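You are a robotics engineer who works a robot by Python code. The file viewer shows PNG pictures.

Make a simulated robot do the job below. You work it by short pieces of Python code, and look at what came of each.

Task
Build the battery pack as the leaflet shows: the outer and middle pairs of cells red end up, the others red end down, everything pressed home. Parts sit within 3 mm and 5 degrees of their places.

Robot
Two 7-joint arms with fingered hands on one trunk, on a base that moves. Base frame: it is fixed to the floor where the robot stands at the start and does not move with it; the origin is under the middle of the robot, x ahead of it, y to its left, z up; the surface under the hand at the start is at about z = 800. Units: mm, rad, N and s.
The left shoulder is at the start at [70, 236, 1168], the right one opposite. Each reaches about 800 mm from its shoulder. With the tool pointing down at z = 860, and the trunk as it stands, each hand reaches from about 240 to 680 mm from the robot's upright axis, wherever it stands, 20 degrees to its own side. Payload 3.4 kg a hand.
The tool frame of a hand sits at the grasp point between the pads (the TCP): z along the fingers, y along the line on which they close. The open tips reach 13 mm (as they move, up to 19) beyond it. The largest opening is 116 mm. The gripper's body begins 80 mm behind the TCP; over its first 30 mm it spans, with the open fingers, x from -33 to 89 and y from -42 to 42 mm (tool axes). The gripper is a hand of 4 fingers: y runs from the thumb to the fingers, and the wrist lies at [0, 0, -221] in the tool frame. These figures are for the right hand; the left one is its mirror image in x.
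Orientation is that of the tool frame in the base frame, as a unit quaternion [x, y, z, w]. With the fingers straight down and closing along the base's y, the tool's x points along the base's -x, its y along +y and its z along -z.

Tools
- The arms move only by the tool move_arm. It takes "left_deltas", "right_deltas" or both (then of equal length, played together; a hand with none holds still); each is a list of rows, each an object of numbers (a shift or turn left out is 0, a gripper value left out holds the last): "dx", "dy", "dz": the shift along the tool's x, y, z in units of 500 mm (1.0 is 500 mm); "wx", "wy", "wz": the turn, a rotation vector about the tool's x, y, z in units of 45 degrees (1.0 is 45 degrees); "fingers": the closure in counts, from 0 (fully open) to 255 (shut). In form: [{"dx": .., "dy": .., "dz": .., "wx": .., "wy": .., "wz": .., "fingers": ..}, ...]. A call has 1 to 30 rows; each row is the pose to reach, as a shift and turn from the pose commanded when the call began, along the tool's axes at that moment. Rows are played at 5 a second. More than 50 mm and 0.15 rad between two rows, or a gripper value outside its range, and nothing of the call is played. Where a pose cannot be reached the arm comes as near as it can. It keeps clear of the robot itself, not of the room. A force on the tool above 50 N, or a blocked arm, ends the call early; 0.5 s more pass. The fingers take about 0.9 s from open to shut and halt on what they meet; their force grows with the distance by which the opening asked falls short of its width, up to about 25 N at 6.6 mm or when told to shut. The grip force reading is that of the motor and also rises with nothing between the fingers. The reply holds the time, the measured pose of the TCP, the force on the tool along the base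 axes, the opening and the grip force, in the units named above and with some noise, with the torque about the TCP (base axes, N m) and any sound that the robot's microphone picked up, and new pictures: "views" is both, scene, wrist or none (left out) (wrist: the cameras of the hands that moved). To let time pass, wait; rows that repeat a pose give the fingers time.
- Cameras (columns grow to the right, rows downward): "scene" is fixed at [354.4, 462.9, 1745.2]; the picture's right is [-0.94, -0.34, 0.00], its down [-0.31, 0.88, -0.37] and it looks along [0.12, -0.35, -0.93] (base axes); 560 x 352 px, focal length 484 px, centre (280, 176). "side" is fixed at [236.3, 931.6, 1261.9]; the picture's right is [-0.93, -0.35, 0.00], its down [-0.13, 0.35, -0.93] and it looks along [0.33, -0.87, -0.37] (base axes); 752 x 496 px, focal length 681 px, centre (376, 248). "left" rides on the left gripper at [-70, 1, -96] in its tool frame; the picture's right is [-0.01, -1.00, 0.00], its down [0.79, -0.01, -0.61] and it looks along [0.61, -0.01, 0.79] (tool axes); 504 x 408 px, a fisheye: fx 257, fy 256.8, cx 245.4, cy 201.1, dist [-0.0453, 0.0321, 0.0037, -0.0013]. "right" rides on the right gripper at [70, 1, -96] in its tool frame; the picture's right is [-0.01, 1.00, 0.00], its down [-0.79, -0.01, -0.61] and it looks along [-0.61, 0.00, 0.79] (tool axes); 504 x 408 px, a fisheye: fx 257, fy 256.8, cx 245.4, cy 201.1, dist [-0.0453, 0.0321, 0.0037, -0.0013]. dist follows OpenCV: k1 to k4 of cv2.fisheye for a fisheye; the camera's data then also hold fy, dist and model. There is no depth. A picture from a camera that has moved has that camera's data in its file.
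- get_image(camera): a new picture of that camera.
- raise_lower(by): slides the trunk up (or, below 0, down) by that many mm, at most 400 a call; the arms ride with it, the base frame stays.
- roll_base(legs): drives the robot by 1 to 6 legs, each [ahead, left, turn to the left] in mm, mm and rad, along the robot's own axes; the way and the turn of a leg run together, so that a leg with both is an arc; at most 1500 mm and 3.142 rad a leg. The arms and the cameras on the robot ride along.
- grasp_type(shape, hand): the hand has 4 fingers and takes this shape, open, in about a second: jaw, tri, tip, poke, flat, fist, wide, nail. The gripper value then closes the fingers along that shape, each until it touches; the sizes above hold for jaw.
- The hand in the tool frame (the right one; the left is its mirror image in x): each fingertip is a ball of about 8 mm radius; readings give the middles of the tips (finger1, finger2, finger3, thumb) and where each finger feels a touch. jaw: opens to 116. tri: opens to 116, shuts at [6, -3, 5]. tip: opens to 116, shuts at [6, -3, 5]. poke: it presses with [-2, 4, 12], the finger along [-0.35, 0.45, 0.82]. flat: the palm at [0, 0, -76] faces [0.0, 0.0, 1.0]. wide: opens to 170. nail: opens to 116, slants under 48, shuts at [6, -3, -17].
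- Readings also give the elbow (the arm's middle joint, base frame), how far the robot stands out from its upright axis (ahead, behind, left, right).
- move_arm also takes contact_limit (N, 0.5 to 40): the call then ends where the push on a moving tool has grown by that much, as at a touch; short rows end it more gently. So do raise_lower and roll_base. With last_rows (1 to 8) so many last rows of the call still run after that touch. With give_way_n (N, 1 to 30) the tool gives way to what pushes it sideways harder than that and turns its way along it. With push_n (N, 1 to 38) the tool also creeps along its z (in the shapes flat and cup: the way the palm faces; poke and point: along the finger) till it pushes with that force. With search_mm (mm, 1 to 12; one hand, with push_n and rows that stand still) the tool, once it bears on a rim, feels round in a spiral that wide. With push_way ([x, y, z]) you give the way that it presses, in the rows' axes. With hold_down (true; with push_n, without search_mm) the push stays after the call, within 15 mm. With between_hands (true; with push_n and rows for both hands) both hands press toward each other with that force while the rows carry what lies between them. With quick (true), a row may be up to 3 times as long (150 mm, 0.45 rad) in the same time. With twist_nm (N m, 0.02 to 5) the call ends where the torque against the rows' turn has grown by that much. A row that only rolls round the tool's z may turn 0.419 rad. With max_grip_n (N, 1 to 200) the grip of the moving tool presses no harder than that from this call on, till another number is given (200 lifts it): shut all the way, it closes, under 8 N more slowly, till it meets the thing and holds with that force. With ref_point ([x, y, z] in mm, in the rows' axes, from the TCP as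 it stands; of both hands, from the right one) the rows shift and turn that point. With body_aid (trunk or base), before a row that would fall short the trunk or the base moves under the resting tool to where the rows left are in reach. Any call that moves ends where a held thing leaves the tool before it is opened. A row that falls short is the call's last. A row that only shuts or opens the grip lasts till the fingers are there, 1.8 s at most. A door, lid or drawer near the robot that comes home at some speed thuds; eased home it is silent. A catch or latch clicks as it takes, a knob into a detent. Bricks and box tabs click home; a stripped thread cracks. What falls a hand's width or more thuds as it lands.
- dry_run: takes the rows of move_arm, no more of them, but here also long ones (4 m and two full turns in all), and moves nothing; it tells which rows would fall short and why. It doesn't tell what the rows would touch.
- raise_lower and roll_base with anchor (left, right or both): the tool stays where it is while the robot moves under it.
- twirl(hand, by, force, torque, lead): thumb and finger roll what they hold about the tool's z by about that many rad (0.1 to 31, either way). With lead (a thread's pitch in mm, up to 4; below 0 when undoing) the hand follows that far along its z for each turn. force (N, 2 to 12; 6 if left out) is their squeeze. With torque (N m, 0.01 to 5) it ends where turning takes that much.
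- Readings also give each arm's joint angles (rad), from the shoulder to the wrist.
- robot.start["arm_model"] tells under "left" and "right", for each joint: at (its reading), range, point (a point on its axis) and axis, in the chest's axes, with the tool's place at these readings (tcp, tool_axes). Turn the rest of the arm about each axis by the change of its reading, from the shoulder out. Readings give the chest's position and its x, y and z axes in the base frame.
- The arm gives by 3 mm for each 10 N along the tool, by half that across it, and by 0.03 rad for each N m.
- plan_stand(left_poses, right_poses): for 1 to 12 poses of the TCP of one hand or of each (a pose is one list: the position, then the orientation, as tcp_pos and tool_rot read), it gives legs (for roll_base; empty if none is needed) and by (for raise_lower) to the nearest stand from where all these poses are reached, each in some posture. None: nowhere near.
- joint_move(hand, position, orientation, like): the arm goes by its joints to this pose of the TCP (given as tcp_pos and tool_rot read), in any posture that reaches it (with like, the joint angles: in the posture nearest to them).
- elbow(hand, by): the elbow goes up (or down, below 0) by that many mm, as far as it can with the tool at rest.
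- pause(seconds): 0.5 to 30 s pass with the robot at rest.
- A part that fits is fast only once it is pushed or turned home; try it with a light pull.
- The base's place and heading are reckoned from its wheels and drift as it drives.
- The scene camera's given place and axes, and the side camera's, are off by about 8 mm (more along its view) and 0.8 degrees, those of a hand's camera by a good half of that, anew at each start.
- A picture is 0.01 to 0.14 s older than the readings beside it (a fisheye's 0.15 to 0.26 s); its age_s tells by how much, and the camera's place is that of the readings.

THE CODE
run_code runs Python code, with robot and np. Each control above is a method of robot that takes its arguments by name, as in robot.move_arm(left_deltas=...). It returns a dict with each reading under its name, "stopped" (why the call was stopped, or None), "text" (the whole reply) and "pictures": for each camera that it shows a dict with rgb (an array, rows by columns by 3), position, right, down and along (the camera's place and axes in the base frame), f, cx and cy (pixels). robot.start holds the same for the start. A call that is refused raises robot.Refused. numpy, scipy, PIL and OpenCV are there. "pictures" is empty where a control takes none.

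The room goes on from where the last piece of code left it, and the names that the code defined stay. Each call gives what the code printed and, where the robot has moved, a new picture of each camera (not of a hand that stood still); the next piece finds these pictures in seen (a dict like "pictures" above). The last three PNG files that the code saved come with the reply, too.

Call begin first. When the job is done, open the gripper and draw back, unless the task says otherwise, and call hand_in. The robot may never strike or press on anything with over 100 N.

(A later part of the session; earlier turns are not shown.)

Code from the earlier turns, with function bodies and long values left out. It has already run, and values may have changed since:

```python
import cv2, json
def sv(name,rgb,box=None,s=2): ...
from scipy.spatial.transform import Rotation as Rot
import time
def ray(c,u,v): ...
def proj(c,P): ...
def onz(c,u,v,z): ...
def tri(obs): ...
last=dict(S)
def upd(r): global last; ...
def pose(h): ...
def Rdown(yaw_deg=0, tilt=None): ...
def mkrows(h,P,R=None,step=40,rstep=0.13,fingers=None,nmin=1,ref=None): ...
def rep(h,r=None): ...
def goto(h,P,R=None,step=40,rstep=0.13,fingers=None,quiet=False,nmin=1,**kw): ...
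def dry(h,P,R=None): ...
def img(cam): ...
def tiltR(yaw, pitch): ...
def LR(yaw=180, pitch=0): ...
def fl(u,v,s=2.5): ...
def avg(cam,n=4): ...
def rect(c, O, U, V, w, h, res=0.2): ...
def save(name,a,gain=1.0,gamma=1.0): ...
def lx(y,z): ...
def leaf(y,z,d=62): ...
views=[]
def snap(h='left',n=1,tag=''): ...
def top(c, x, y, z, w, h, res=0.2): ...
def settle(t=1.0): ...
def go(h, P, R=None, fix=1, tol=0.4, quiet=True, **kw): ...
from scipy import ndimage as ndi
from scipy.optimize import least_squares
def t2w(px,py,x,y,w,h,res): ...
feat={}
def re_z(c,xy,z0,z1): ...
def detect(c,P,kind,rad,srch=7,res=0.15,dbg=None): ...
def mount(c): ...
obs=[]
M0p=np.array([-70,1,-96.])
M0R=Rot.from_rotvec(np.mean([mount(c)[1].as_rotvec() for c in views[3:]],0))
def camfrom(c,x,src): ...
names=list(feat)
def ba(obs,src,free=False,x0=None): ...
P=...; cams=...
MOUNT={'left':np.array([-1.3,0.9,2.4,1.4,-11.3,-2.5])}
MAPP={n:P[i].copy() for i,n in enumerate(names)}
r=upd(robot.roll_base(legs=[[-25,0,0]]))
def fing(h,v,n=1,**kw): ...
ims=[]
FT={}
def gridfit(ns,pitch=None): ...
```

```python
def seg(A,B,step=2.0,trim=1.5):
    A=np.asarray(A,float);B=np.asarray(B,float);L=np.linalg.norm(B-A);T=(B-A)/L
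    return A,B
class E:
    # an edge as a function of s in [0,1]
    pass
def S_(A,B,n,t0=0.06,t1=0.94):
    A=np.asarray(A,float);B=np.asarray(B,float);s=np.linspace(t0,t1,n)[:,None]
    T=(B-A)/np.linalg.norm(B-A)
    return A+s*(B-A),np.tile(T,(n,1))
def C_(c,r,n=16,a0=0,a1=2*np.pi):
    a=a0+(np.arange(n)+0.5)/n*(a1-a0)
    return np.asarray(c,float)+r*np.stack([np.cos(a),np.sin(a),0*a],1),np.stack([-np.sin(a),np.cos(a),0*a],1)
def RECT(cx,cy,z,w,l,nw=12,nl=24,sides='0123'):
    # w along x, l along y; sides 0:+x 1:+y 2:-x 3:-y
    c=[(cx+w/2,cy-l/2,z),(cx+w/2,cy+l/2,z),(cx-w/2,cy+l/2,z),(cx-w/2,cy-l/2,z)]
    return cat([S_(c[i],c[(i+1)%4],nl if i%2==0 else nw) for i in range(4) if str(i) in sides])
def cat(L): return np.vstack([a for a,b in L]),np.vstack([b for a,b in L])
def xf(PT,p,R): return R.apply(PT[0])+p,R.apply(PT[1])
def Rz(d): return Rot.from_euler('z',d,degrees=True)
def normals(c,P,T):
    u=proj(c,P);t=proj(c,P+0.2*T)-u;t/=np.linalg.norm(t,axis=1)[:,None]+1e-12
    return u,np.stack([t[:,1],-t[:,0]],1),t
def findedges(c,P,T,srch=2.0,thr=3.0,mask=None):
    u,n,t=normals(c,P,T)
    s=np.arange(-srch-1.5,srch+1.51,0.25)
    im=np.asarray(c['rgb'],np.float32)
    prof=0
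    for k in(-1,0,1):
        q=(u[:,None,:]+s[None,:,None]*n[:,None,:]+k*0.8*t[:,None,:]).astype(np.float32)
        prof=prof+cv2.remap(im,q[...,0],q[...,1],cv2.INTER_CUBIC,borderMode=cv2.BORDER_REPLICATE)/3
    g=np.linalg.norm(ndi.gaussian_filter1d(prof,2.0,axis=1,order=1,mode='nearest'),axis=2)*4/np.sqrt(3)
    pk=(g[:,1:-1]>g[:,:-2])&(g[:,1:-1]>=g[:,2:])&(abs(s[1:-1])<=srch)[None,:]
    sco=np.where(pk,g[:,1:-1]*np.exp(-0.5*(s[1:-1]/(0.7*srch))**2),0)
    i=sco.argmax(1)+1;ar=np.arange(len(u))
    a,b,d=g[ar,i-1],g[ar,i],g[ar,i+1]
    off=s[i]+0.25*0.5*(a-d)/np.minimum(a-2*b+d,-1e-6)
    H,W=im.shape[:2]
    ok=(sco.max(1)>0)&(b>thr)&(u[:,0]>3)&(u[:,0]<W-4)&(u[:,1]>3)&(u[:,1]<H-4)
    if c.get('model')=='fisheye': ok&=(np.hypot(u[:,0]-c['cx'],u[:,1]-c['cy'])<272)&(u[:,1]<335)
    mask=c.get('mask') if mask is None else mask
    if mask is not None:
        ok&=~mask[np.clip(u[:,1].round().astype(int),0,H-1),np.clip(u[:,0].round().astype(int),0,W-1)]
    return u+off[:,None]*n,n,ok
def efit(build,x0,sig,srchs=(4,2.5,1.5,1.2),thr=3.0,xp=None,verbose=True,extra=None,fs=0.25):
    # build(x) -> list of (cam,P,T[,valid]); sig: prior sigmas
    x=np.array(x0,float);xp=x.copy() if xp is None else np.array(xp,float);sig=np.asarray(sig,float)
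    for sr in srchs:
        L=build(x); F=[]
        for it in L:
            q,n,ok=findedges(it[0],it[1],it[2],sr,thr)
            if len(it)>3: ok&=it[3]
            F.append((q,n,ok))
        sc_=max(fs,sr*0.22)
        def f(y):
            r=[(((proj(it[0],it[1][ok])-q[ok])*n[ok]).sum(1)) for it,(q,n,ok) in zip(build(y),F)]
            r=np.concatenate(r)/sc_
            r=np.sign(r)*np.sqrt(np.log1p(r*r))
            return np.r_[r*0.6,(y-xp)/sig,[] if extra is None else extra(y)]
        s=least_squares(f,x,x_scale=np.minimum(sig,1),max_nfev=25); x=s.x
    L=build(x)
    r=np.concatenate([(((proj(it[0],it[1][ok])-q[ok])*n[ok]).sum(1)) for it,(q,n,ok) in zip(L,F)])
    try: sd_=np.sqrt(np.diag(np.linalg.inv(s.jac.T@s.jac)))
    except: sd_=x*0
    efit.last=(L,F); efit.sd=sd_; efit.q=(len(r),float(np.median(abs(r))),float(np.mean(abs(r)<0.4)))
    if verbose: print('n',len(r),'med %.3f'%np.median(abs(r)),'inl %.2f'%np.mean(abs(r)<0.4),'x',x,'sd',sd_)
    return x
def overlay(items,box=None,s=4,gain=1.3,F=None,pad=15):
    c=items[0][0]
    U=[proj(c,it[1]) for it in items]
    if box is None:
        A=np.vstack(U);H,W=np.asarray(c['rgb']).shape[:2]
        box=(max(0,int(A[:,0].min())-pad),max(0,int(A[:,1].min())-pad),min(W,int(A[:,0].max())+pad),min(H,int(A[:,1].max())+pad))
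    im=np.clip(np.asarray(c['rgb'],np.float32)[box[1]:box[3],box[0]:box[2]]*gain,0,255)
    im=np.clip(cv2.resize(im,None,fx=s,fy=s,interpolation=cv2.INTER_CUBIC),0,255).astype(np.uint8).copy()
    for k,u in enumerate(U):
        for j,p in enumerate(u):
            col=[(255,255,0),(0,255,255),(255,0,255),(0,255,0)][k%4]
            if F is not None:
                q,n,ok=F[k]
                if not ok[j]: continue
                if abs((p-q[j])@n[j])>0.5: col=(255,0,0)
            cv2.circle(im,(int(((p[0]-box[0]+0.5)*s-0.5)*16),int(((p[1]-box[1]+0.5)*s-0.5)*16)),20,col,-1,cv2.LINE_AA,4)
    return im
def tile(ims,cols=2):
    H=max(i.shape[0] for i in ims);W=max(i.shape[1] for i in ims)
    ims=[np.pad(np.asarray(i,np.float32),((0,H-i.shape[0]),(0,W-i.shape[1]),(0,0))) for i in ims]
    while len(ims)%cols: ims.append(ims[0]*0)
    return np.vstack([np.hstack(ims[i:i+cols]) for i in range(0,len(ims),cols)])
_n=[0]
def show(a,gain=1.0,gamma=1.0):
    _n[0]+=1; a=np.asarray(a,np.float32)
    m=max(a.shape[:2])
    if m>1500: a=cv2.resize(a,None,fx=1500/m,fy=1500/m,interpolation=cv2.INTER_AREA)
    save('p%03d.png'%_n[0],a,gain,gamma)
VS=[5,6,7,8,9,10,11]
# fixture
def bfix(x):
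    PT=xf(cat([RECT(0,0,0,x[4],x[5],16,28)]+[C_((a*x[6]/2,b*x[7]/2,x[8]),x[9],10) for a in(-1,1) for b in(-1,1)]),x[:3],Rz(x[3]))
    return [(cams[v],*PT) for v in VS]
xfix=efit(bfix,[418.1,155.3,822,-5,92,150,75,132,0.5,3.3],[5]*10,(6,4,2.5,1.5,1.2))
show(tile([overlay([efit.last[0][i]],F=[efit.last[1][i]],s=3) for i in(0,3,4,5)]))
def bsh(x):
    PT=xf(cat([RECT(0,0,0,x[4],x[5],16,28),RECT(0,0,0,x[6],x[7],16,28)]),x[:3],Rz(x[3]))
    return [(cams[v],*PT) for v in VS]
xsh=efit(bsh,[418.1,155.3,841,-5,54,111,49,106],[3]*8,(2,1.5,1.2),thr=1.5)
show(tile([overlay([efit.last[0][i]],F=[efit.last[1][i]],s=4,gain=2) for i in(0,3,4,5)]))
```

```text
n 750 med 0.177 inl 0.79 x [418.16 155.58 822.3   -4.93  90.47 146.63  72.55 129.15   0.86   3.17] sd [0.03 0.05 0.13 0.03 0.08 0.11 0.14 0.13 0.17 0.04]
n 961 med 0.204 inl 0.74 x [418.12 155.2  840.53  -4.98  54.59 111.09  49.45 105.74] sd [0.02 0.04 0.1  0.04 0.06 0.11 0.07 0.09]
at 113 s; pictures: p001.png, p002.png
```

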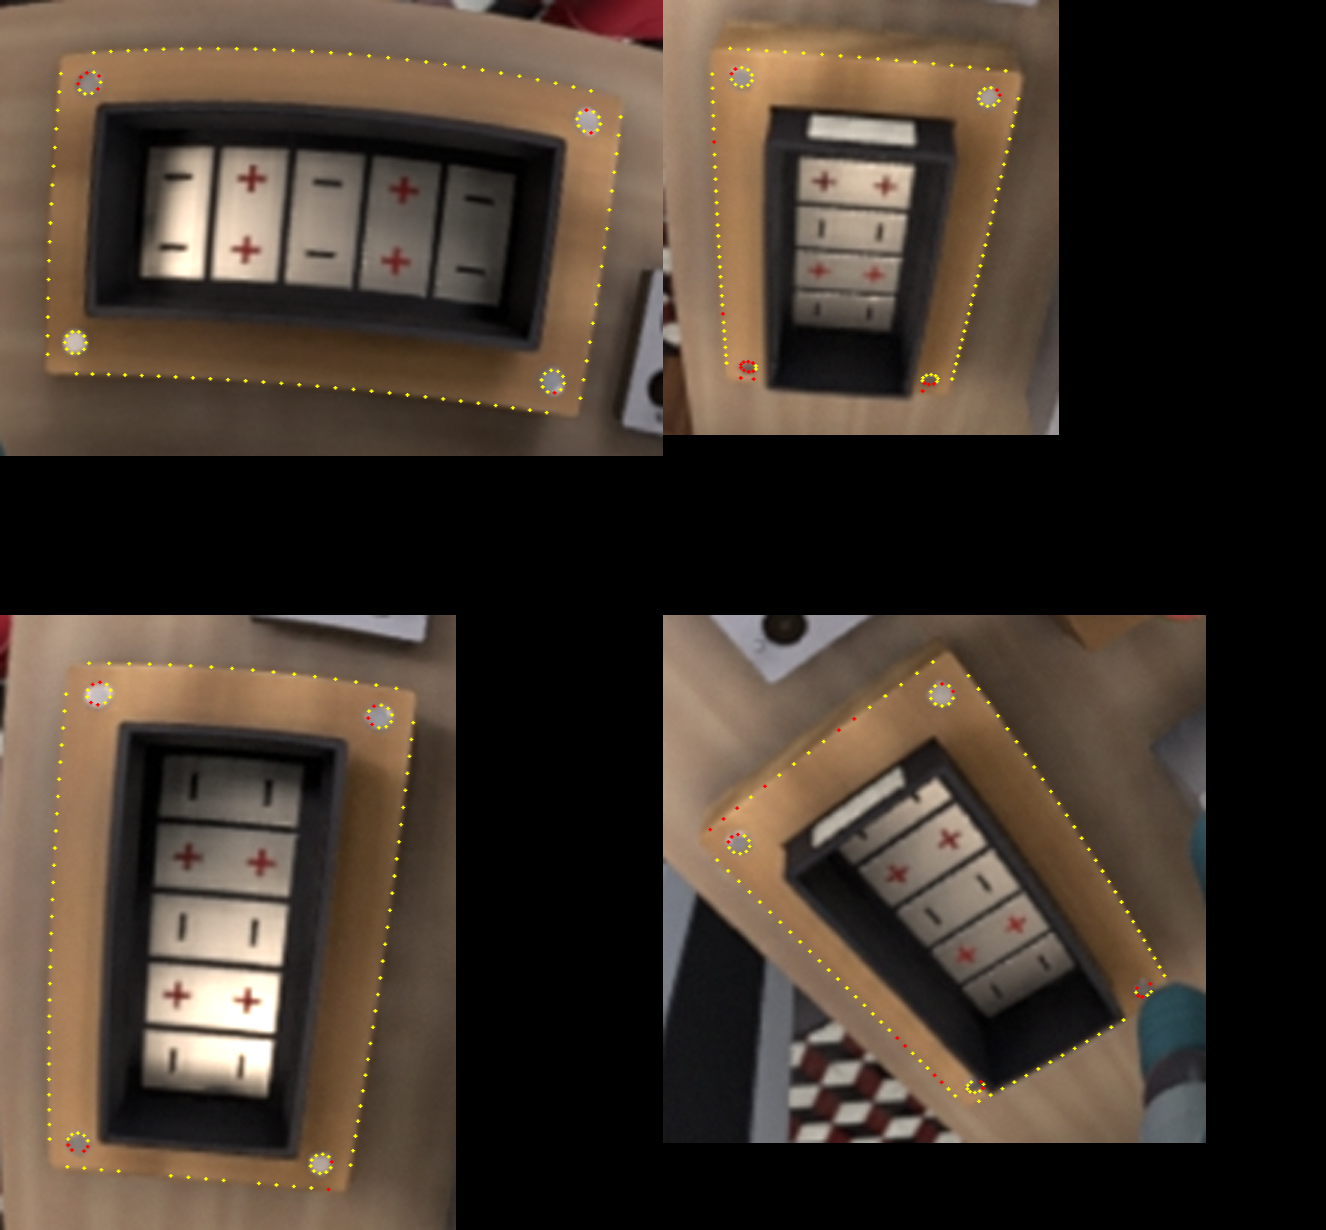

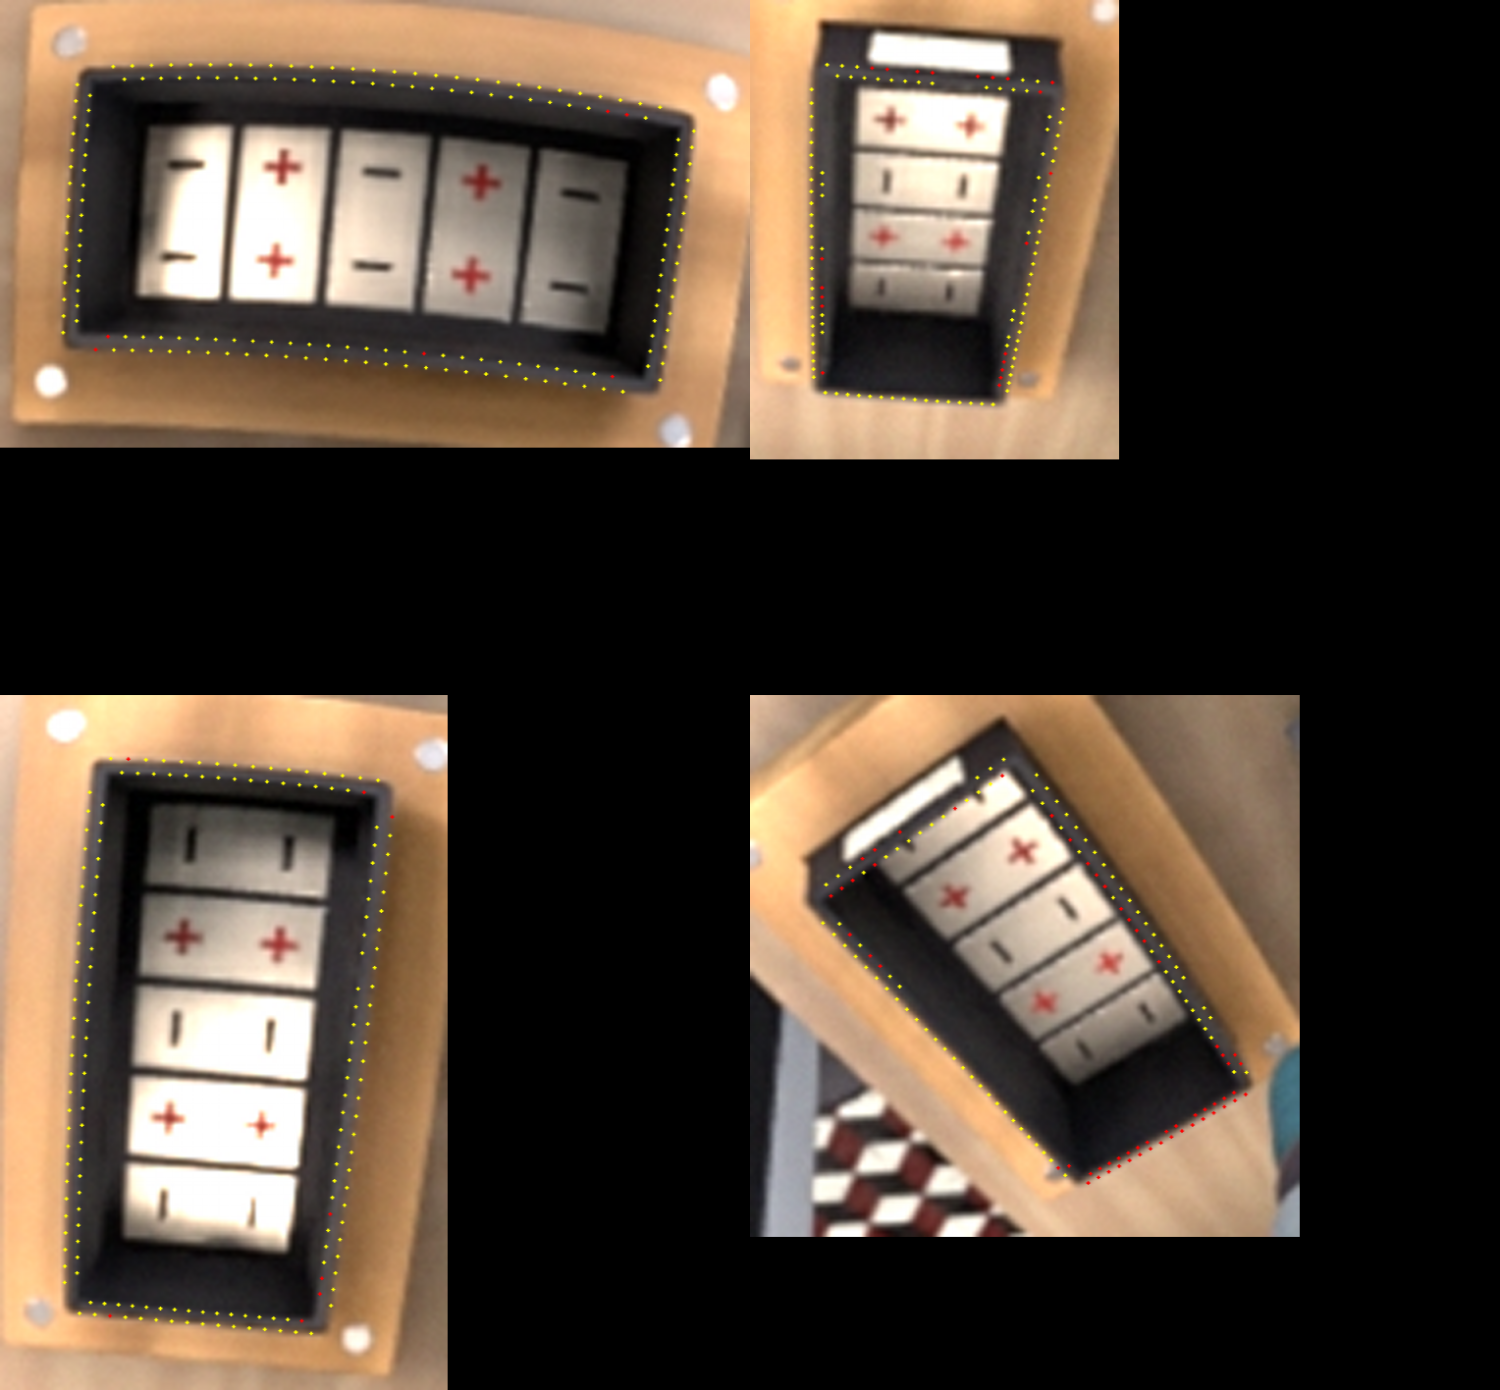

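```python
def toolcam(h='left'):
    c=dict(views[5]); c['R']=Rot.identity(); c['tcp']=np.zeros(3)
    return camfrom(c,MOUNT[h],'tcp')
TC=toolcam(); print(TC['position'],TC['right'],TC['down'],TC['along'])
def onx(c,u,v,x):
    d=ray(c,u,v); return c['position']+d*(x-c['position'][0])/d[0]
for nm,u,v in [('base',125,330),('base-',370,328),('kn open',82,205),('kn- open',412,222),('tip open',112,156),('tip- open',389,158),('kn24',112,195),('kn24-',388,205),('dj24',195,167),('tip24',221,152),('tip24-',291,153)]:
    print(nm,onx(TC,u,v,-19))
print(proj(TC,np.array([[-19,66,5],[-19,-66,5],[19,66,5],[19,-66,5],[-19,19.5,4.7],[-19,-19.5,4.7]])))
upd(robot.grasp_type(shape='jaw',hand='left'))
new=[]
for P_,yaw,pit in [([470,180,915],90,-5),([515,130,910],90,-5),([520,110,920],140,-10),([560,110,920],180,-10),([440,150,925],180,-5),([420,150,925],30,0),([430,130,930],-60,0)]:
    R=LR(yaw,pit)
    d=robot.dry_run(left_deltas=mkrows('left',P_,R,100,0.4))
    if 'every row' not in d['text']: print(yaw,d['text']); continue
    goto('left',P_,R,quiet=True); settle(1.0); rep('left')
    new.append(snap(tag='cal2'))
show(tile([c['rgb'] for c in new],3))
```

```text
[-67.82   2.28 -94.64] [-0.   -1.    0.01] [ 0.8  -0.01 -0.61] [0.61 0.01 0.8 ]
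base [-19.    27.76 -75.93]
base- [-19.   -24.37 -75.03]
kn open [-19.    61.61 -33.73]
kn- open [-19.   -52.85 -41.23]
tip open [-19.    66.64   3.99]
tip- open [-19.   -66.44   4.95]
kn24 [-19.    50.91 -27.62]
kn24- [-19.   -46.94 -32.07]
dj24 [-19.    22.59  -8.92]
tip24 [-19.    13.56   4.01]
tip24- [-19.   -16.53   3.95]
[[113.97 154.94]
 [388.23 157.89]
 [132.14 215.7 ]
 [368.33 217.66]
 [207.54 151.43]
 [297.42 152.47]]
[115.7] left p=[467.4 180.2 917. ] yaw/ty/tx=[89.92  0.08  5.11] F=[-0.3, -0.2, -0.2] T=[0.0, 0.0, 0.0] gap=115.7 gf=0.0 stop=None
[117.7] left p=[517.2 128.6 907.5] yaw/ty/tx=[89.92 -0.08  4.94] F=[-0.2, -0.3, 0.5] T=[0.0, -0.02, -0.02] gap=115.7 gf=0.1 stop=None
[120.7] left p=[521.3 109.6 919.3] yaw/ty/tx=[139.78   7.62   6.58] F=[0.7, -0.8, 0.5] T=[0.02, 0.01, 0.02] gap=115.7 gf=0.0 stop=None
[123.5] left p=[559.2 108.8 921.9] yaw/ty/tx=[179.78   9.87  -0.1 ] F=[0.0, 0.7, 0.1] T=[0.02, 0.01, 0.01] gap=115.7 gf=0.0 stop=None
[125.9] left p=[442.3 151.7 925.2] yaw/ty/tx=[179.89   5.16   0.01] F=[0.7, 0.1, -0.1] T=[-0.03, -0.01, -0.02] gap=115.7 gf=0.1 stop=None
[131.9] left p=[417.5 149.7 925.7] yaw/ty/tx=[30.49 -0.11  0.03] F=[0.0, 1.0, -0.6] T=[0.01, 0.0, -0.02] gap=115.7 gf=0.1 stop=None
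[135.9] left p=[431.2 131.5 929.8] yaw/ty/tx=[-60.26   0.2    0.12] F=[0.6, 0.5, 0.3] T=[0.0, 0.04, -0.01] gap=115.7 gf=0.1 stop=None
at 136 s; pictures: scene, left, side, p003.png
```

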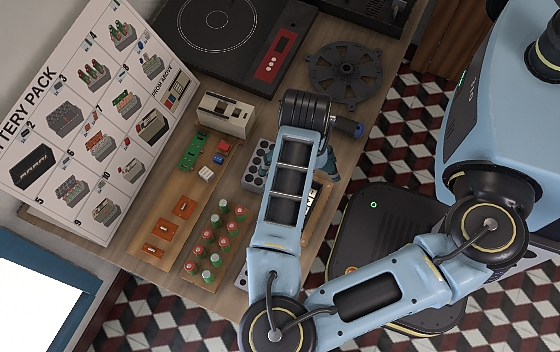

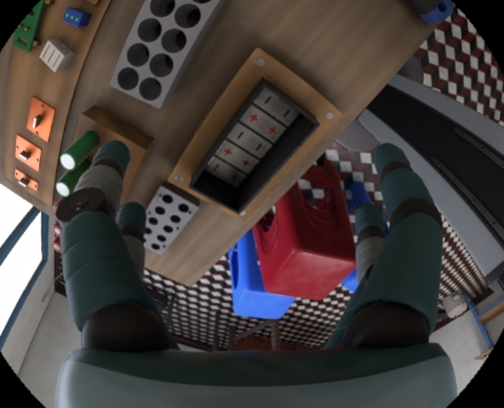

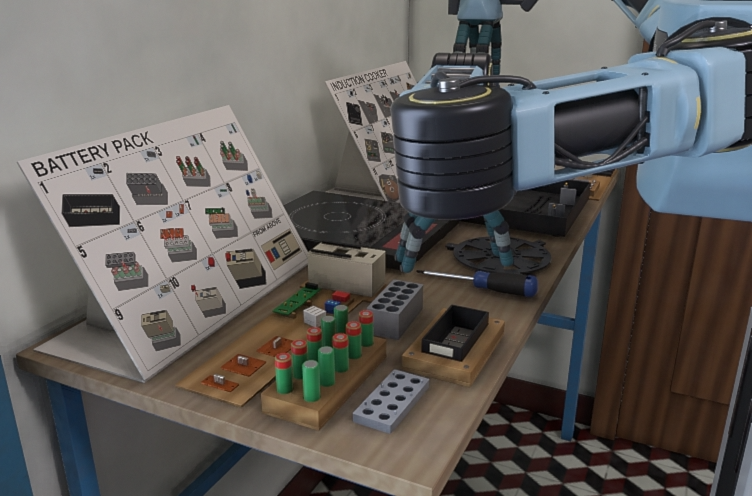

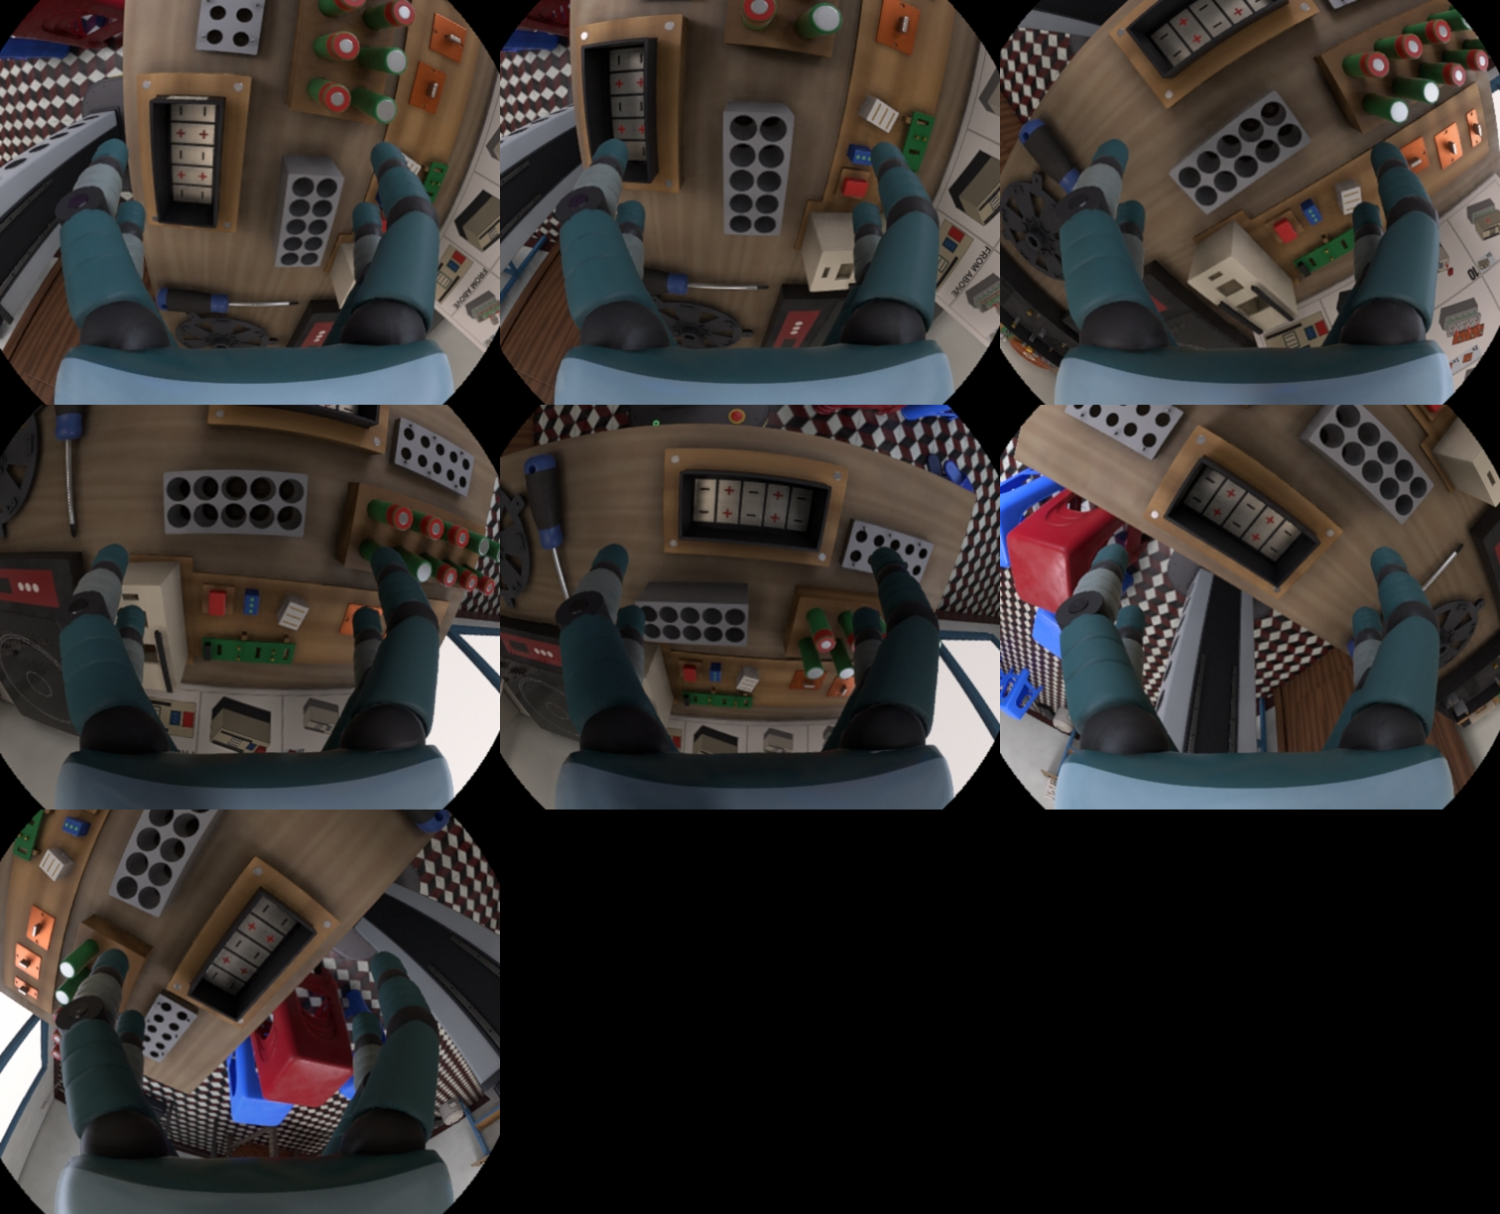

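```python
def capsules(c,tips=None):
    tips=np.array(tips if tips is not None else c.get('tips',FT['jaw',0][1]),float)
    out=[]
    for t in tips:
        sgn=np.sign(t[1]) if abs(t[1])>1 else 1
        b=np.array([np.sign(t[0])*19,26*sgn,-75.]);t=np.array([b[0],t[1],t[2]])
        d=np.linalg.norm(t-b);L1,L2=51,45
        a=(L1*L1-L2*L2+d*d)/(2*d);h=np.sqrt(max(L1*L1-a*a,0));e=(t-b)/d
        k=b+a*e+h*sgn*np.array([0,e[2],-e[1]])
        out+=[(b,k,14.5),(k,t-(t-k)*0.3,12.),(t-(t-k)*0.3,t,9.5)]
    return out
def fmask(c,h='left'):
    T=TC if h=='left' else TCR
    m=np.zeros((408,504),np.uint8)
    for a,b,r in capsules(c):
        for s in np.linspace(0,1,14):
            p=a+s*(b-a);u=proj(T,p);d=np.linalg.norm(p-T['position'])
            cv2.circle(m,(int(u[0]),int(u[1])),int(257*np.arcsin(min(r/d,1))*1.05+1),1,-1)
    m[338:]=1
    return m>0
for c in views: c['mask']=fmask(c)
def snap(h='left',n=1,tag=''):
    c=avg(h,n) if n>1 else dict(img(h))
    c['tcp'],c['R']=pose(h); c['hand']=h; c['tag']=tag; c['tips']=last[h+'_fingertips']; c['mask']=fmask(c,h); c['clock']=last['clock']
    views.append(c); return c
# more point features
for n in names: feat[n]=(MAPP[n],)+feat[n][1:]
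e1=MAPP['lh1']-MAPP['lh0']
feat['lh7']=(MAPP['lh2']+e1,'dark',9);feat['lh8']=(MAPP['lh2']+2*e1,'dark',9);feat['lh9']=(MAPP['lh6']+e1,'dark',9)
for i,(a,b) in enumerate([(1,1),(1,-1),(-1,1),(-1,-1)]):
    feat['sc%d'%i]=(Rz(xfix[3]).apply([a*xfix[6]/2,b*xfix[7]/2,xfix[8]])+xfix[:3],'bright',3.1)
names=list(feat)
def getobs(camd,srch):
    obs=[]
    for vi,c in camd.items():
        for n,(P,kind,rad) in feat.items():
            u=proj(c,P)
            if not(8<u[0]<496 and 8<u[1]<340): continue
            ring=proj(c,C_(P,rad+1.5)[0]).round().astype(int)
            if ring.min()<1 or ring[:,0].max()>502 or c['mask'][np.clip(ring[:,1],0,407),np.clip(ring[:,0],0,503)].any(): continue
            d=detect(c,P,kind,rad,srch)
            if d is not None: obs.append((vi,n,d[0]))
    return obs
camd={vi:camfrom(views[vi],MOUNT['left'],'tcp') for vi in range(3,len(views))}
obs=getobs(camd,7); print(len(obs),np.bincount([o[0] for o in obs]))
def ba2(obs):
    vis=sorted({o[0] for o in obs}); P0=np.array([feat[n][0] for n in names]); N=3*len(names)
    by={vi:([names.index(o[1]) for o in obs if o[0]==vi],np.array([o[2] for o in obs if o[0]==vi])) for vi in vis}
    base={}
    for vi in vis:
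        a=camfrom(views[vi],np.zeros(6),'tcp');b=views[vi];d=dict(b)
        for k in('position','right','down','along'): d[k]=(a[k]+b[k])/2
        base[vi]=d
    def un(x):
        cams={}
        for j,vi in enumerate(vis):
            c=camfrom(base[vi],x[:6]+x[9+N+6*j:][:6],'cam')
            if vi<12:
                R=Rot.from_rotvec([0,0,x[8]/1000]); o=np.array([450,200,0.])
                c['position']=R.apply(c['position']-o)+o+[x[6],x[7],0]
                for k in('right','down','along'): c[k]=R.apply(c[k])
            cams[vi]=c
        return cams,P0+x[9:9+N].reshape(-1,3)
    def f(x):
        cams,P=un(x)
        r=np.concatenate([((proj(cams[vi],P[by[vi][0]])-by[vi][1])/0.08).ravel() for vi in vis])
        r=np.sign(r)*np.sqrt(2*np.log1p(r*r/2))
        z=lambda pre:(lambda v:(v-v.mean())/0.05)(np.array([P[i,2] for i,n in enumerate(names) if n[:2]==pre]))
        return np.r_[r,x[:3]/4,x[3:6]/8,x[6:9]/5,x[9:9+N]/15,(x[9+N:].reshape(-1,6)/[.5,.5,.5,1,1,1]).ravel(),z('uh'),z('lh'),z('sc'),z('pl')]
    x0=np.zeros(9+N+6*len(vis));x0[:6]=MOUNT['left']
    def f0(x):
        r=f(x);cams,P=un(x)
        r[:2*len(obs)]=np.concatenate([((proj(cams[vi],P[by[vi][0]])-by[vi][1])/0.3).ravel() for vi in vis]);return r
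    s=least_squares(f0,x0,loss='soft_l1',max_nfev=12)
    s=least_squares(f,s.x,max_nfev=20)
    cams,P=un(s.x)
    r=np.concatenate([((proj(cams[vi],P[by[vi][0]])-by[vi][1])).ravel() for vi in vis])
    print('med',np.median(abs(r)),'rms',np.sqrt(np.mean(r*r)),'mount',s.x[:6],'base',s.x[6:9]); print(s.x[9+N:].reshape(-1,6).std(0))
    return s.x,cams,P
t=time.time();x,cams,P=ba2(obs);print(time.time()-t)
MAPP={n:P[i].copy() for i,n in enumerate(names)}
gridfit(['uh%d'%i for i in range(10)]);gridfit(['ce%d'%i for i in range(10)]);gridfit(['lh%d'%i for i in (0,1,2,7,8,3,4,5,6,9)])
print([MAPP[n] for n in names if n[:2] in('sc','pl')])
show(np.asarray(views[12]['rgb'])*(1-0.5*views[12]['mask'][...,None]),1.5)
```

```text
337 [ 0  0  0 29 27 20 24 21 27 13 18 16 24 15 21 27 18 19 18]
med 0.03332466420238234 rms 0.0850822052171664 mount [ -1.24   0.94   2.13   1.06 -13.03  -0.61] base [ 0.84 -0.13 -0.6 ]
[0.29 0.21 0.41 0.84 0.65 0.64]
60.72956395149231
[457.16 296.87] -7.257576930525579 [20.48 20.44] rms 0.02156265094239974 z 810.9535091633768
[545.28 283.94] -5.359964237821829 [35.71 33.93] rms 0.082268296435768 z 869.1031600126751
[521.92  98.98] -1.6339742009902676 [20.46 20.44] rms 0.013207070359015048 z 839.9394996613421
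[array([430.34, 174.34, 809.71]), array([426.66, 133.77, 809.72]), array([409.97, 176.25, 809.69]), array([406.29, 135.59, 809.69]), array([460.5 , 216.56, 822.19]), array([448.87,  87.06, 822.15]), array([388.06, 223.34, 822.17]), array([376.39,  93.99, 822.19])]
at 136 s; pictures: p004.png
```

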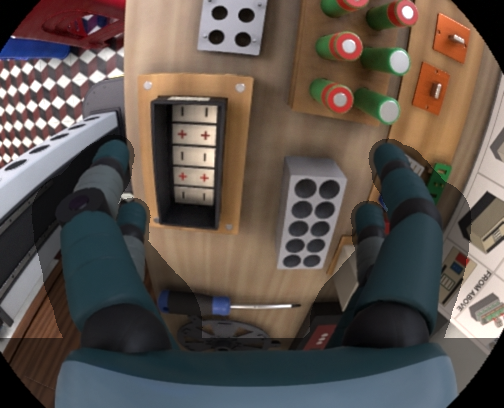

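```python
MOUNT['left']=x[:6].copy(); TC=toolcam(); print(TC['position'])
GAM=[2.2]
def findedges(c,P,T,srch=2.0,thr=3.0,mask=None):
    u,n,t=normals(c,P,T)
    s=np.arange(-srch-1.5,srch+1.51,0.25)
    im=np.asarray(c['rgb'],np.float32)
    prof=0
    for k in(-1,0,1):
        q=(u[:,None,:]+s[None,:,None]*n[:,None,:]+k*0.8*t[:,None,:]).astype(np.float32)
        prof=prof+cv2.remap(im,q[...,0],q[...,1],cv2.INTER_CUBIC,borderMode=cv2.BORDER_REPLICATE)/3
    G=lambda p:np.linalg.norm(ndi.gaussian_filter1d(p,2.0,axis=1,order=1,mode='nearest'),axis=2)*4/np.sqrt(3)
    g0=G(prof); g=G(np.maximum(prof/100,0)**GAM[0])
    pk=(g[:,1:-1]>g[:,:-2])&(g[:,1:-1]>=g[:,2:])&(abs(s[1:-1])<=srch)[None,:]
    sco=np.where(pk,g0[:,1:-1]*np.exp(-0.5*(s[1:-1]/(0.7*srch))**2),0)
    i=sco.argmax(1)+1;ar=np.arange(len(u))
    a,b,d=g[ar,i-1],g[ar,i],g[ar,i+1]
    off=s[i]+0.25*0.5*(a-d)/np.minimum(a-2*b+d,-1e-9)
    H,W=im.shape[:2]
    ok=(sco.max(1)>0)&(g0[ar,i]>thr)&(u[:,0]>3)&(u[:,0]<W-4)&(u[:,1]>3)&(u[:,1]<H-4)
    if c.get('model')=='fisheye': ok&=(np.hypot(u[:,0]-c['cx'],u[:,1]-c['cy'])<272)&(u[:,1]<335)
    mask=c.get('mask') if mask is None else mask
    if mask is not None:
        ok&=~mask[np.clip(u[:,1].round().astype(int),0,H-1),np.clip(u[:,0].round().astype(int),0,W-1)]
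    return u+off[:,None]*n,n,ok
PIT=20.45
GRID=np.array([[(0.5 if i<5 else -0.5)*PIT,(2-i%5)*PIT,0] for i in range(10)])
def unocc(c,P,boxes,eps=0.4):
    ok=np.ones(len(P),bool)
    for p,R,hs in boxes:
        o=R.inv().apply(c['position']-p);d=R.inv().apply(P-p)-o;h=np.asarray(hs,float)
        with np.errstate(divide='ignore',invalid='ignore'):
            t1=(-(h-eps)-o)/d;t2=((h-eps)-o)/d
        lo=np.minimum(t1,t2).max(1);hi=np.maximum(t1,t2).min(1)
        ok&=~((lo<hi)&(lo<0.999)&(hi>0))
    return ok
def BOX(x,y,z0,z1,yaw,w,l): return (np.array([x,y,(z0+z1)/2]),Rz(yaw),np.array([w/2,l/2,(z1-z0)/2]))
def holderE(w,l,r,h=None):
    L=[RECT(0,0,0,w,l,10,22)]+[C_(g,r,12) for g in GRID]
    return cat(L)
VS=list(cams)
for gam in(1.0,1.6,2.2):
    GAM[0]=gam
    xlh=efit(lambda x:[(cams[v],*xf(holderE(x[4],x[5],x[6]),x[:3],Rz(x[3]))) for v in (5,9,12,13,14,15,17,18)],[521.92,98.98,839.94,-1.63,48,104.5,9.1],[2]*7,(2,1.2))
    xuh=efit(lambda x:[(cams[v],*xf(holderE(x[4],x[5],x[6]),x[:3],Rz(x[3]))) for v in (3,4,6,7,8,10,11)],[457.16,296.87,810.95,-7.26,48,104.5,6.1],[2]*7,(2,1.2))
```

```text
[-67.94   2.22 -94.88]
n 1303 med 0.083 inl 1.00 x [521.9   98.91 840.09  -1.65  48.05 104.89   9.09] sd [0.02 0.02 0.05 0.03 0.05 0.09 0.01]
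n 1231 med 0.074 inl 1.00 x [457.16 296.87 810.97  -7.27  48.2  104.99   6.03] sd [0.02 0.02 0.07 0.03 0.05 0.09 0.02]
n 1304 med 0.067 inl 1.00 x [521.9   98.92 840.05  -1.65  47.89 104.78   9.27] sd [0.02 0.02 0.05 0.03 0.05 0.08 0.01]
n 1231 med 0.066 inl 1.00 x [457.14 296.87 811.    -7.27  47.96 104.78   6.28] sd [0.02 0.02 0.07 0.03 0.05 0.08 0.01]
n 1303 med 0.066 inl 0.99 x [521.91  98.92 840.03  -1.65  47.75 104.67   9.4 ] sd [0.02 0.02 0.05 0.03 0.05 0.08 0.01]
n 1230 med 0.067 inl 1.00 x [457.13 296.88 811.02  -7.27  47.76 104.6    6.44] sd [0.02 0.02 0.07 0.03 0.05 0.08 0.01]
at 136 s; pictures: none, as the robot has not moved
```

```python
GAM[0]=1.9
OBJ={}
OCC={'shell':BOX(418.4,155.2,808,840,-5.2,54,111),'fix':BOX(418.4,155.2,800,821.5,-5.2,90,147),'lh':BOX(521.9,98.9,800,840,-1.65,47.8,104.7),'tray':BOX(545.3,283.9,800,821,-5.3,64,162),'uh':BOX(457.1,296.9,800,811,-7.27,47.8,104.7)}
for i in range(10): OCC['ce%d'%i]=BOX(*MAPP['ce%d'%i][:2],820,869,0,19,19)
def multi(fn,x0,sig,vs,srchs=(3,2,1.2),thr=3,skip=()):
    PT=fn(np.array(x0,float)); val={v:unocc(cams[v],PT[0],[b for k,b in OCC.items() if k not in skip],1.0) for v in vs}
    def b(x):
        PT=fn(x); return [(cams[v],*PT,val[v]) for v in vs]
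    return efit(b,x0,sig,srchs,thr)
def fixE(x): return xf(cat([RECT(0,0,0,x[4],x[5],16,28)]+[C_((a*x[6]/2,b*x[7]/2,x[8]),x[9],10) for a in(-1,1) for b in(-1,1)]),x[:3],Rz(x[3]))
xfix=multi(fixE,[418.45,155.2,821.5,-5.2,91,147,72.7,130,0.7,3.2],[2]*10,VS,skip=['fix'])
def shE(x): return xf(RECT(0,0,0,x[4],x[5],16,28),x[:3],Rz(x[3]))
xsh=multi(shE,[418.45,155.2,840,-5.2,54.5,111.5],[2]*6,VS,(1.5,1.2),skip=['shell'])
xshi=multi(shE,[*xsh[:4],49.3,106.2],[.1,.1,.1,.1,2,2],[5,9,13,16,17,18],(1.2,1.0),thr=1.5,skip=['shell'])
xtr=multi(shE,[545.3,283.9,821,-5.3,65,165],[3]*6,VS,(5,3,2,1.2),thr=2,skip=['tray'])
L,F=efit.last; show(tile([overlay([L[i]],F=[F[i]],s=3,gain=1.6) for i in(0,3,5,9)]))
def cellsE(x): return cat([C_([x[3*i],x[3*i+1],x[3*i+2]],x[30] if i in(0,1,2,7,8,9) else x[31],10) for i in range(10)])
xce=multi(cellsE,np.r_[np.concatenate([MAPP['ce%d'%i] for i in range(10)]),4.3,7.5],[1]*32,VS,(1.5,1.2),skip=['ce%d'%i for i in range(10)])
def plE(x): return xf(cat([RECT(0,(k-2)*PIT,0,x[4],x[5],4,4,'02') for k in range(5)]+[RECT(0,0,0,x[4],4*PIT+x[5],8,8,'13')]),x[:3],Rz(x[3]))
xpl=multi(plE,[418.3,155,809.6,-5.2,39,18.5],[2]*6,[5,9,16],(2,1.2),skip=['shell','fix'])
show(top(cams[15],620,140,802,330,220,0.25),1.8)
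```

```text
n 1635 med 0.157 inl 0.82 x [418.37 155.23 821.72  -5.18  90.74 147.42  72.89 129.73   0.58   3.07] sd [0.02 0.03 0.06 0.02 0.04 0.06 0.09 0.08 0.11 0.03]
n 1039 med 0.149 inl 0.85 x [418.34 154.98 840.26  -5.17  54.9  111.69] sd [0.02 0.03 0.07 0.03 0.04 0.07]
n 445 med 0.180 inl 0.81 x [418.31 155.06 840.22  -5.37  49.49 106.46] sd [0.03 0.03 0.07 0.05 0.06 0.08]
n 438 med 0.120 inl 0.89 x [539.24 278.99 826.3   -5.22  64.82 165.24] sd [0.11 0.11 0.11 0.04 0.21 0.21]
n 761 med 0.154 inl 0.89 x [569.36 349.88 868.93 566.22 316.08 869.08 563.03 282.26 869.13 559.81 248.49 869.19 556.75 214.76 869.13 533.65 353.04 868.98 530.45 319.26 869.1
 527.39 285.48 868.97 524.25 251.71 868.97 521.2  217.93 868.99   4.09   7.3 ] sd [0.17 0.15 0.24 0.16 0.11 0.2  0.13 0.09 0.16 0.12 0.07 0.16 0.11 0.06 0.15 0.22 0.16 0.38 0.15 0.09 0.25 0.1  0.08 0.15 0.09 0.06 0.15 0.07 0.05
 0.12 0.02 0.03]
n 166 med 0.115 inl 0.96 x [418.27 154.98 809.69  -5.19  37.47  17.29] sd [0.04 0.07 0.42 0.08 0.11 0.23]
at 136 s; pictures: p005.png, p006.png
```

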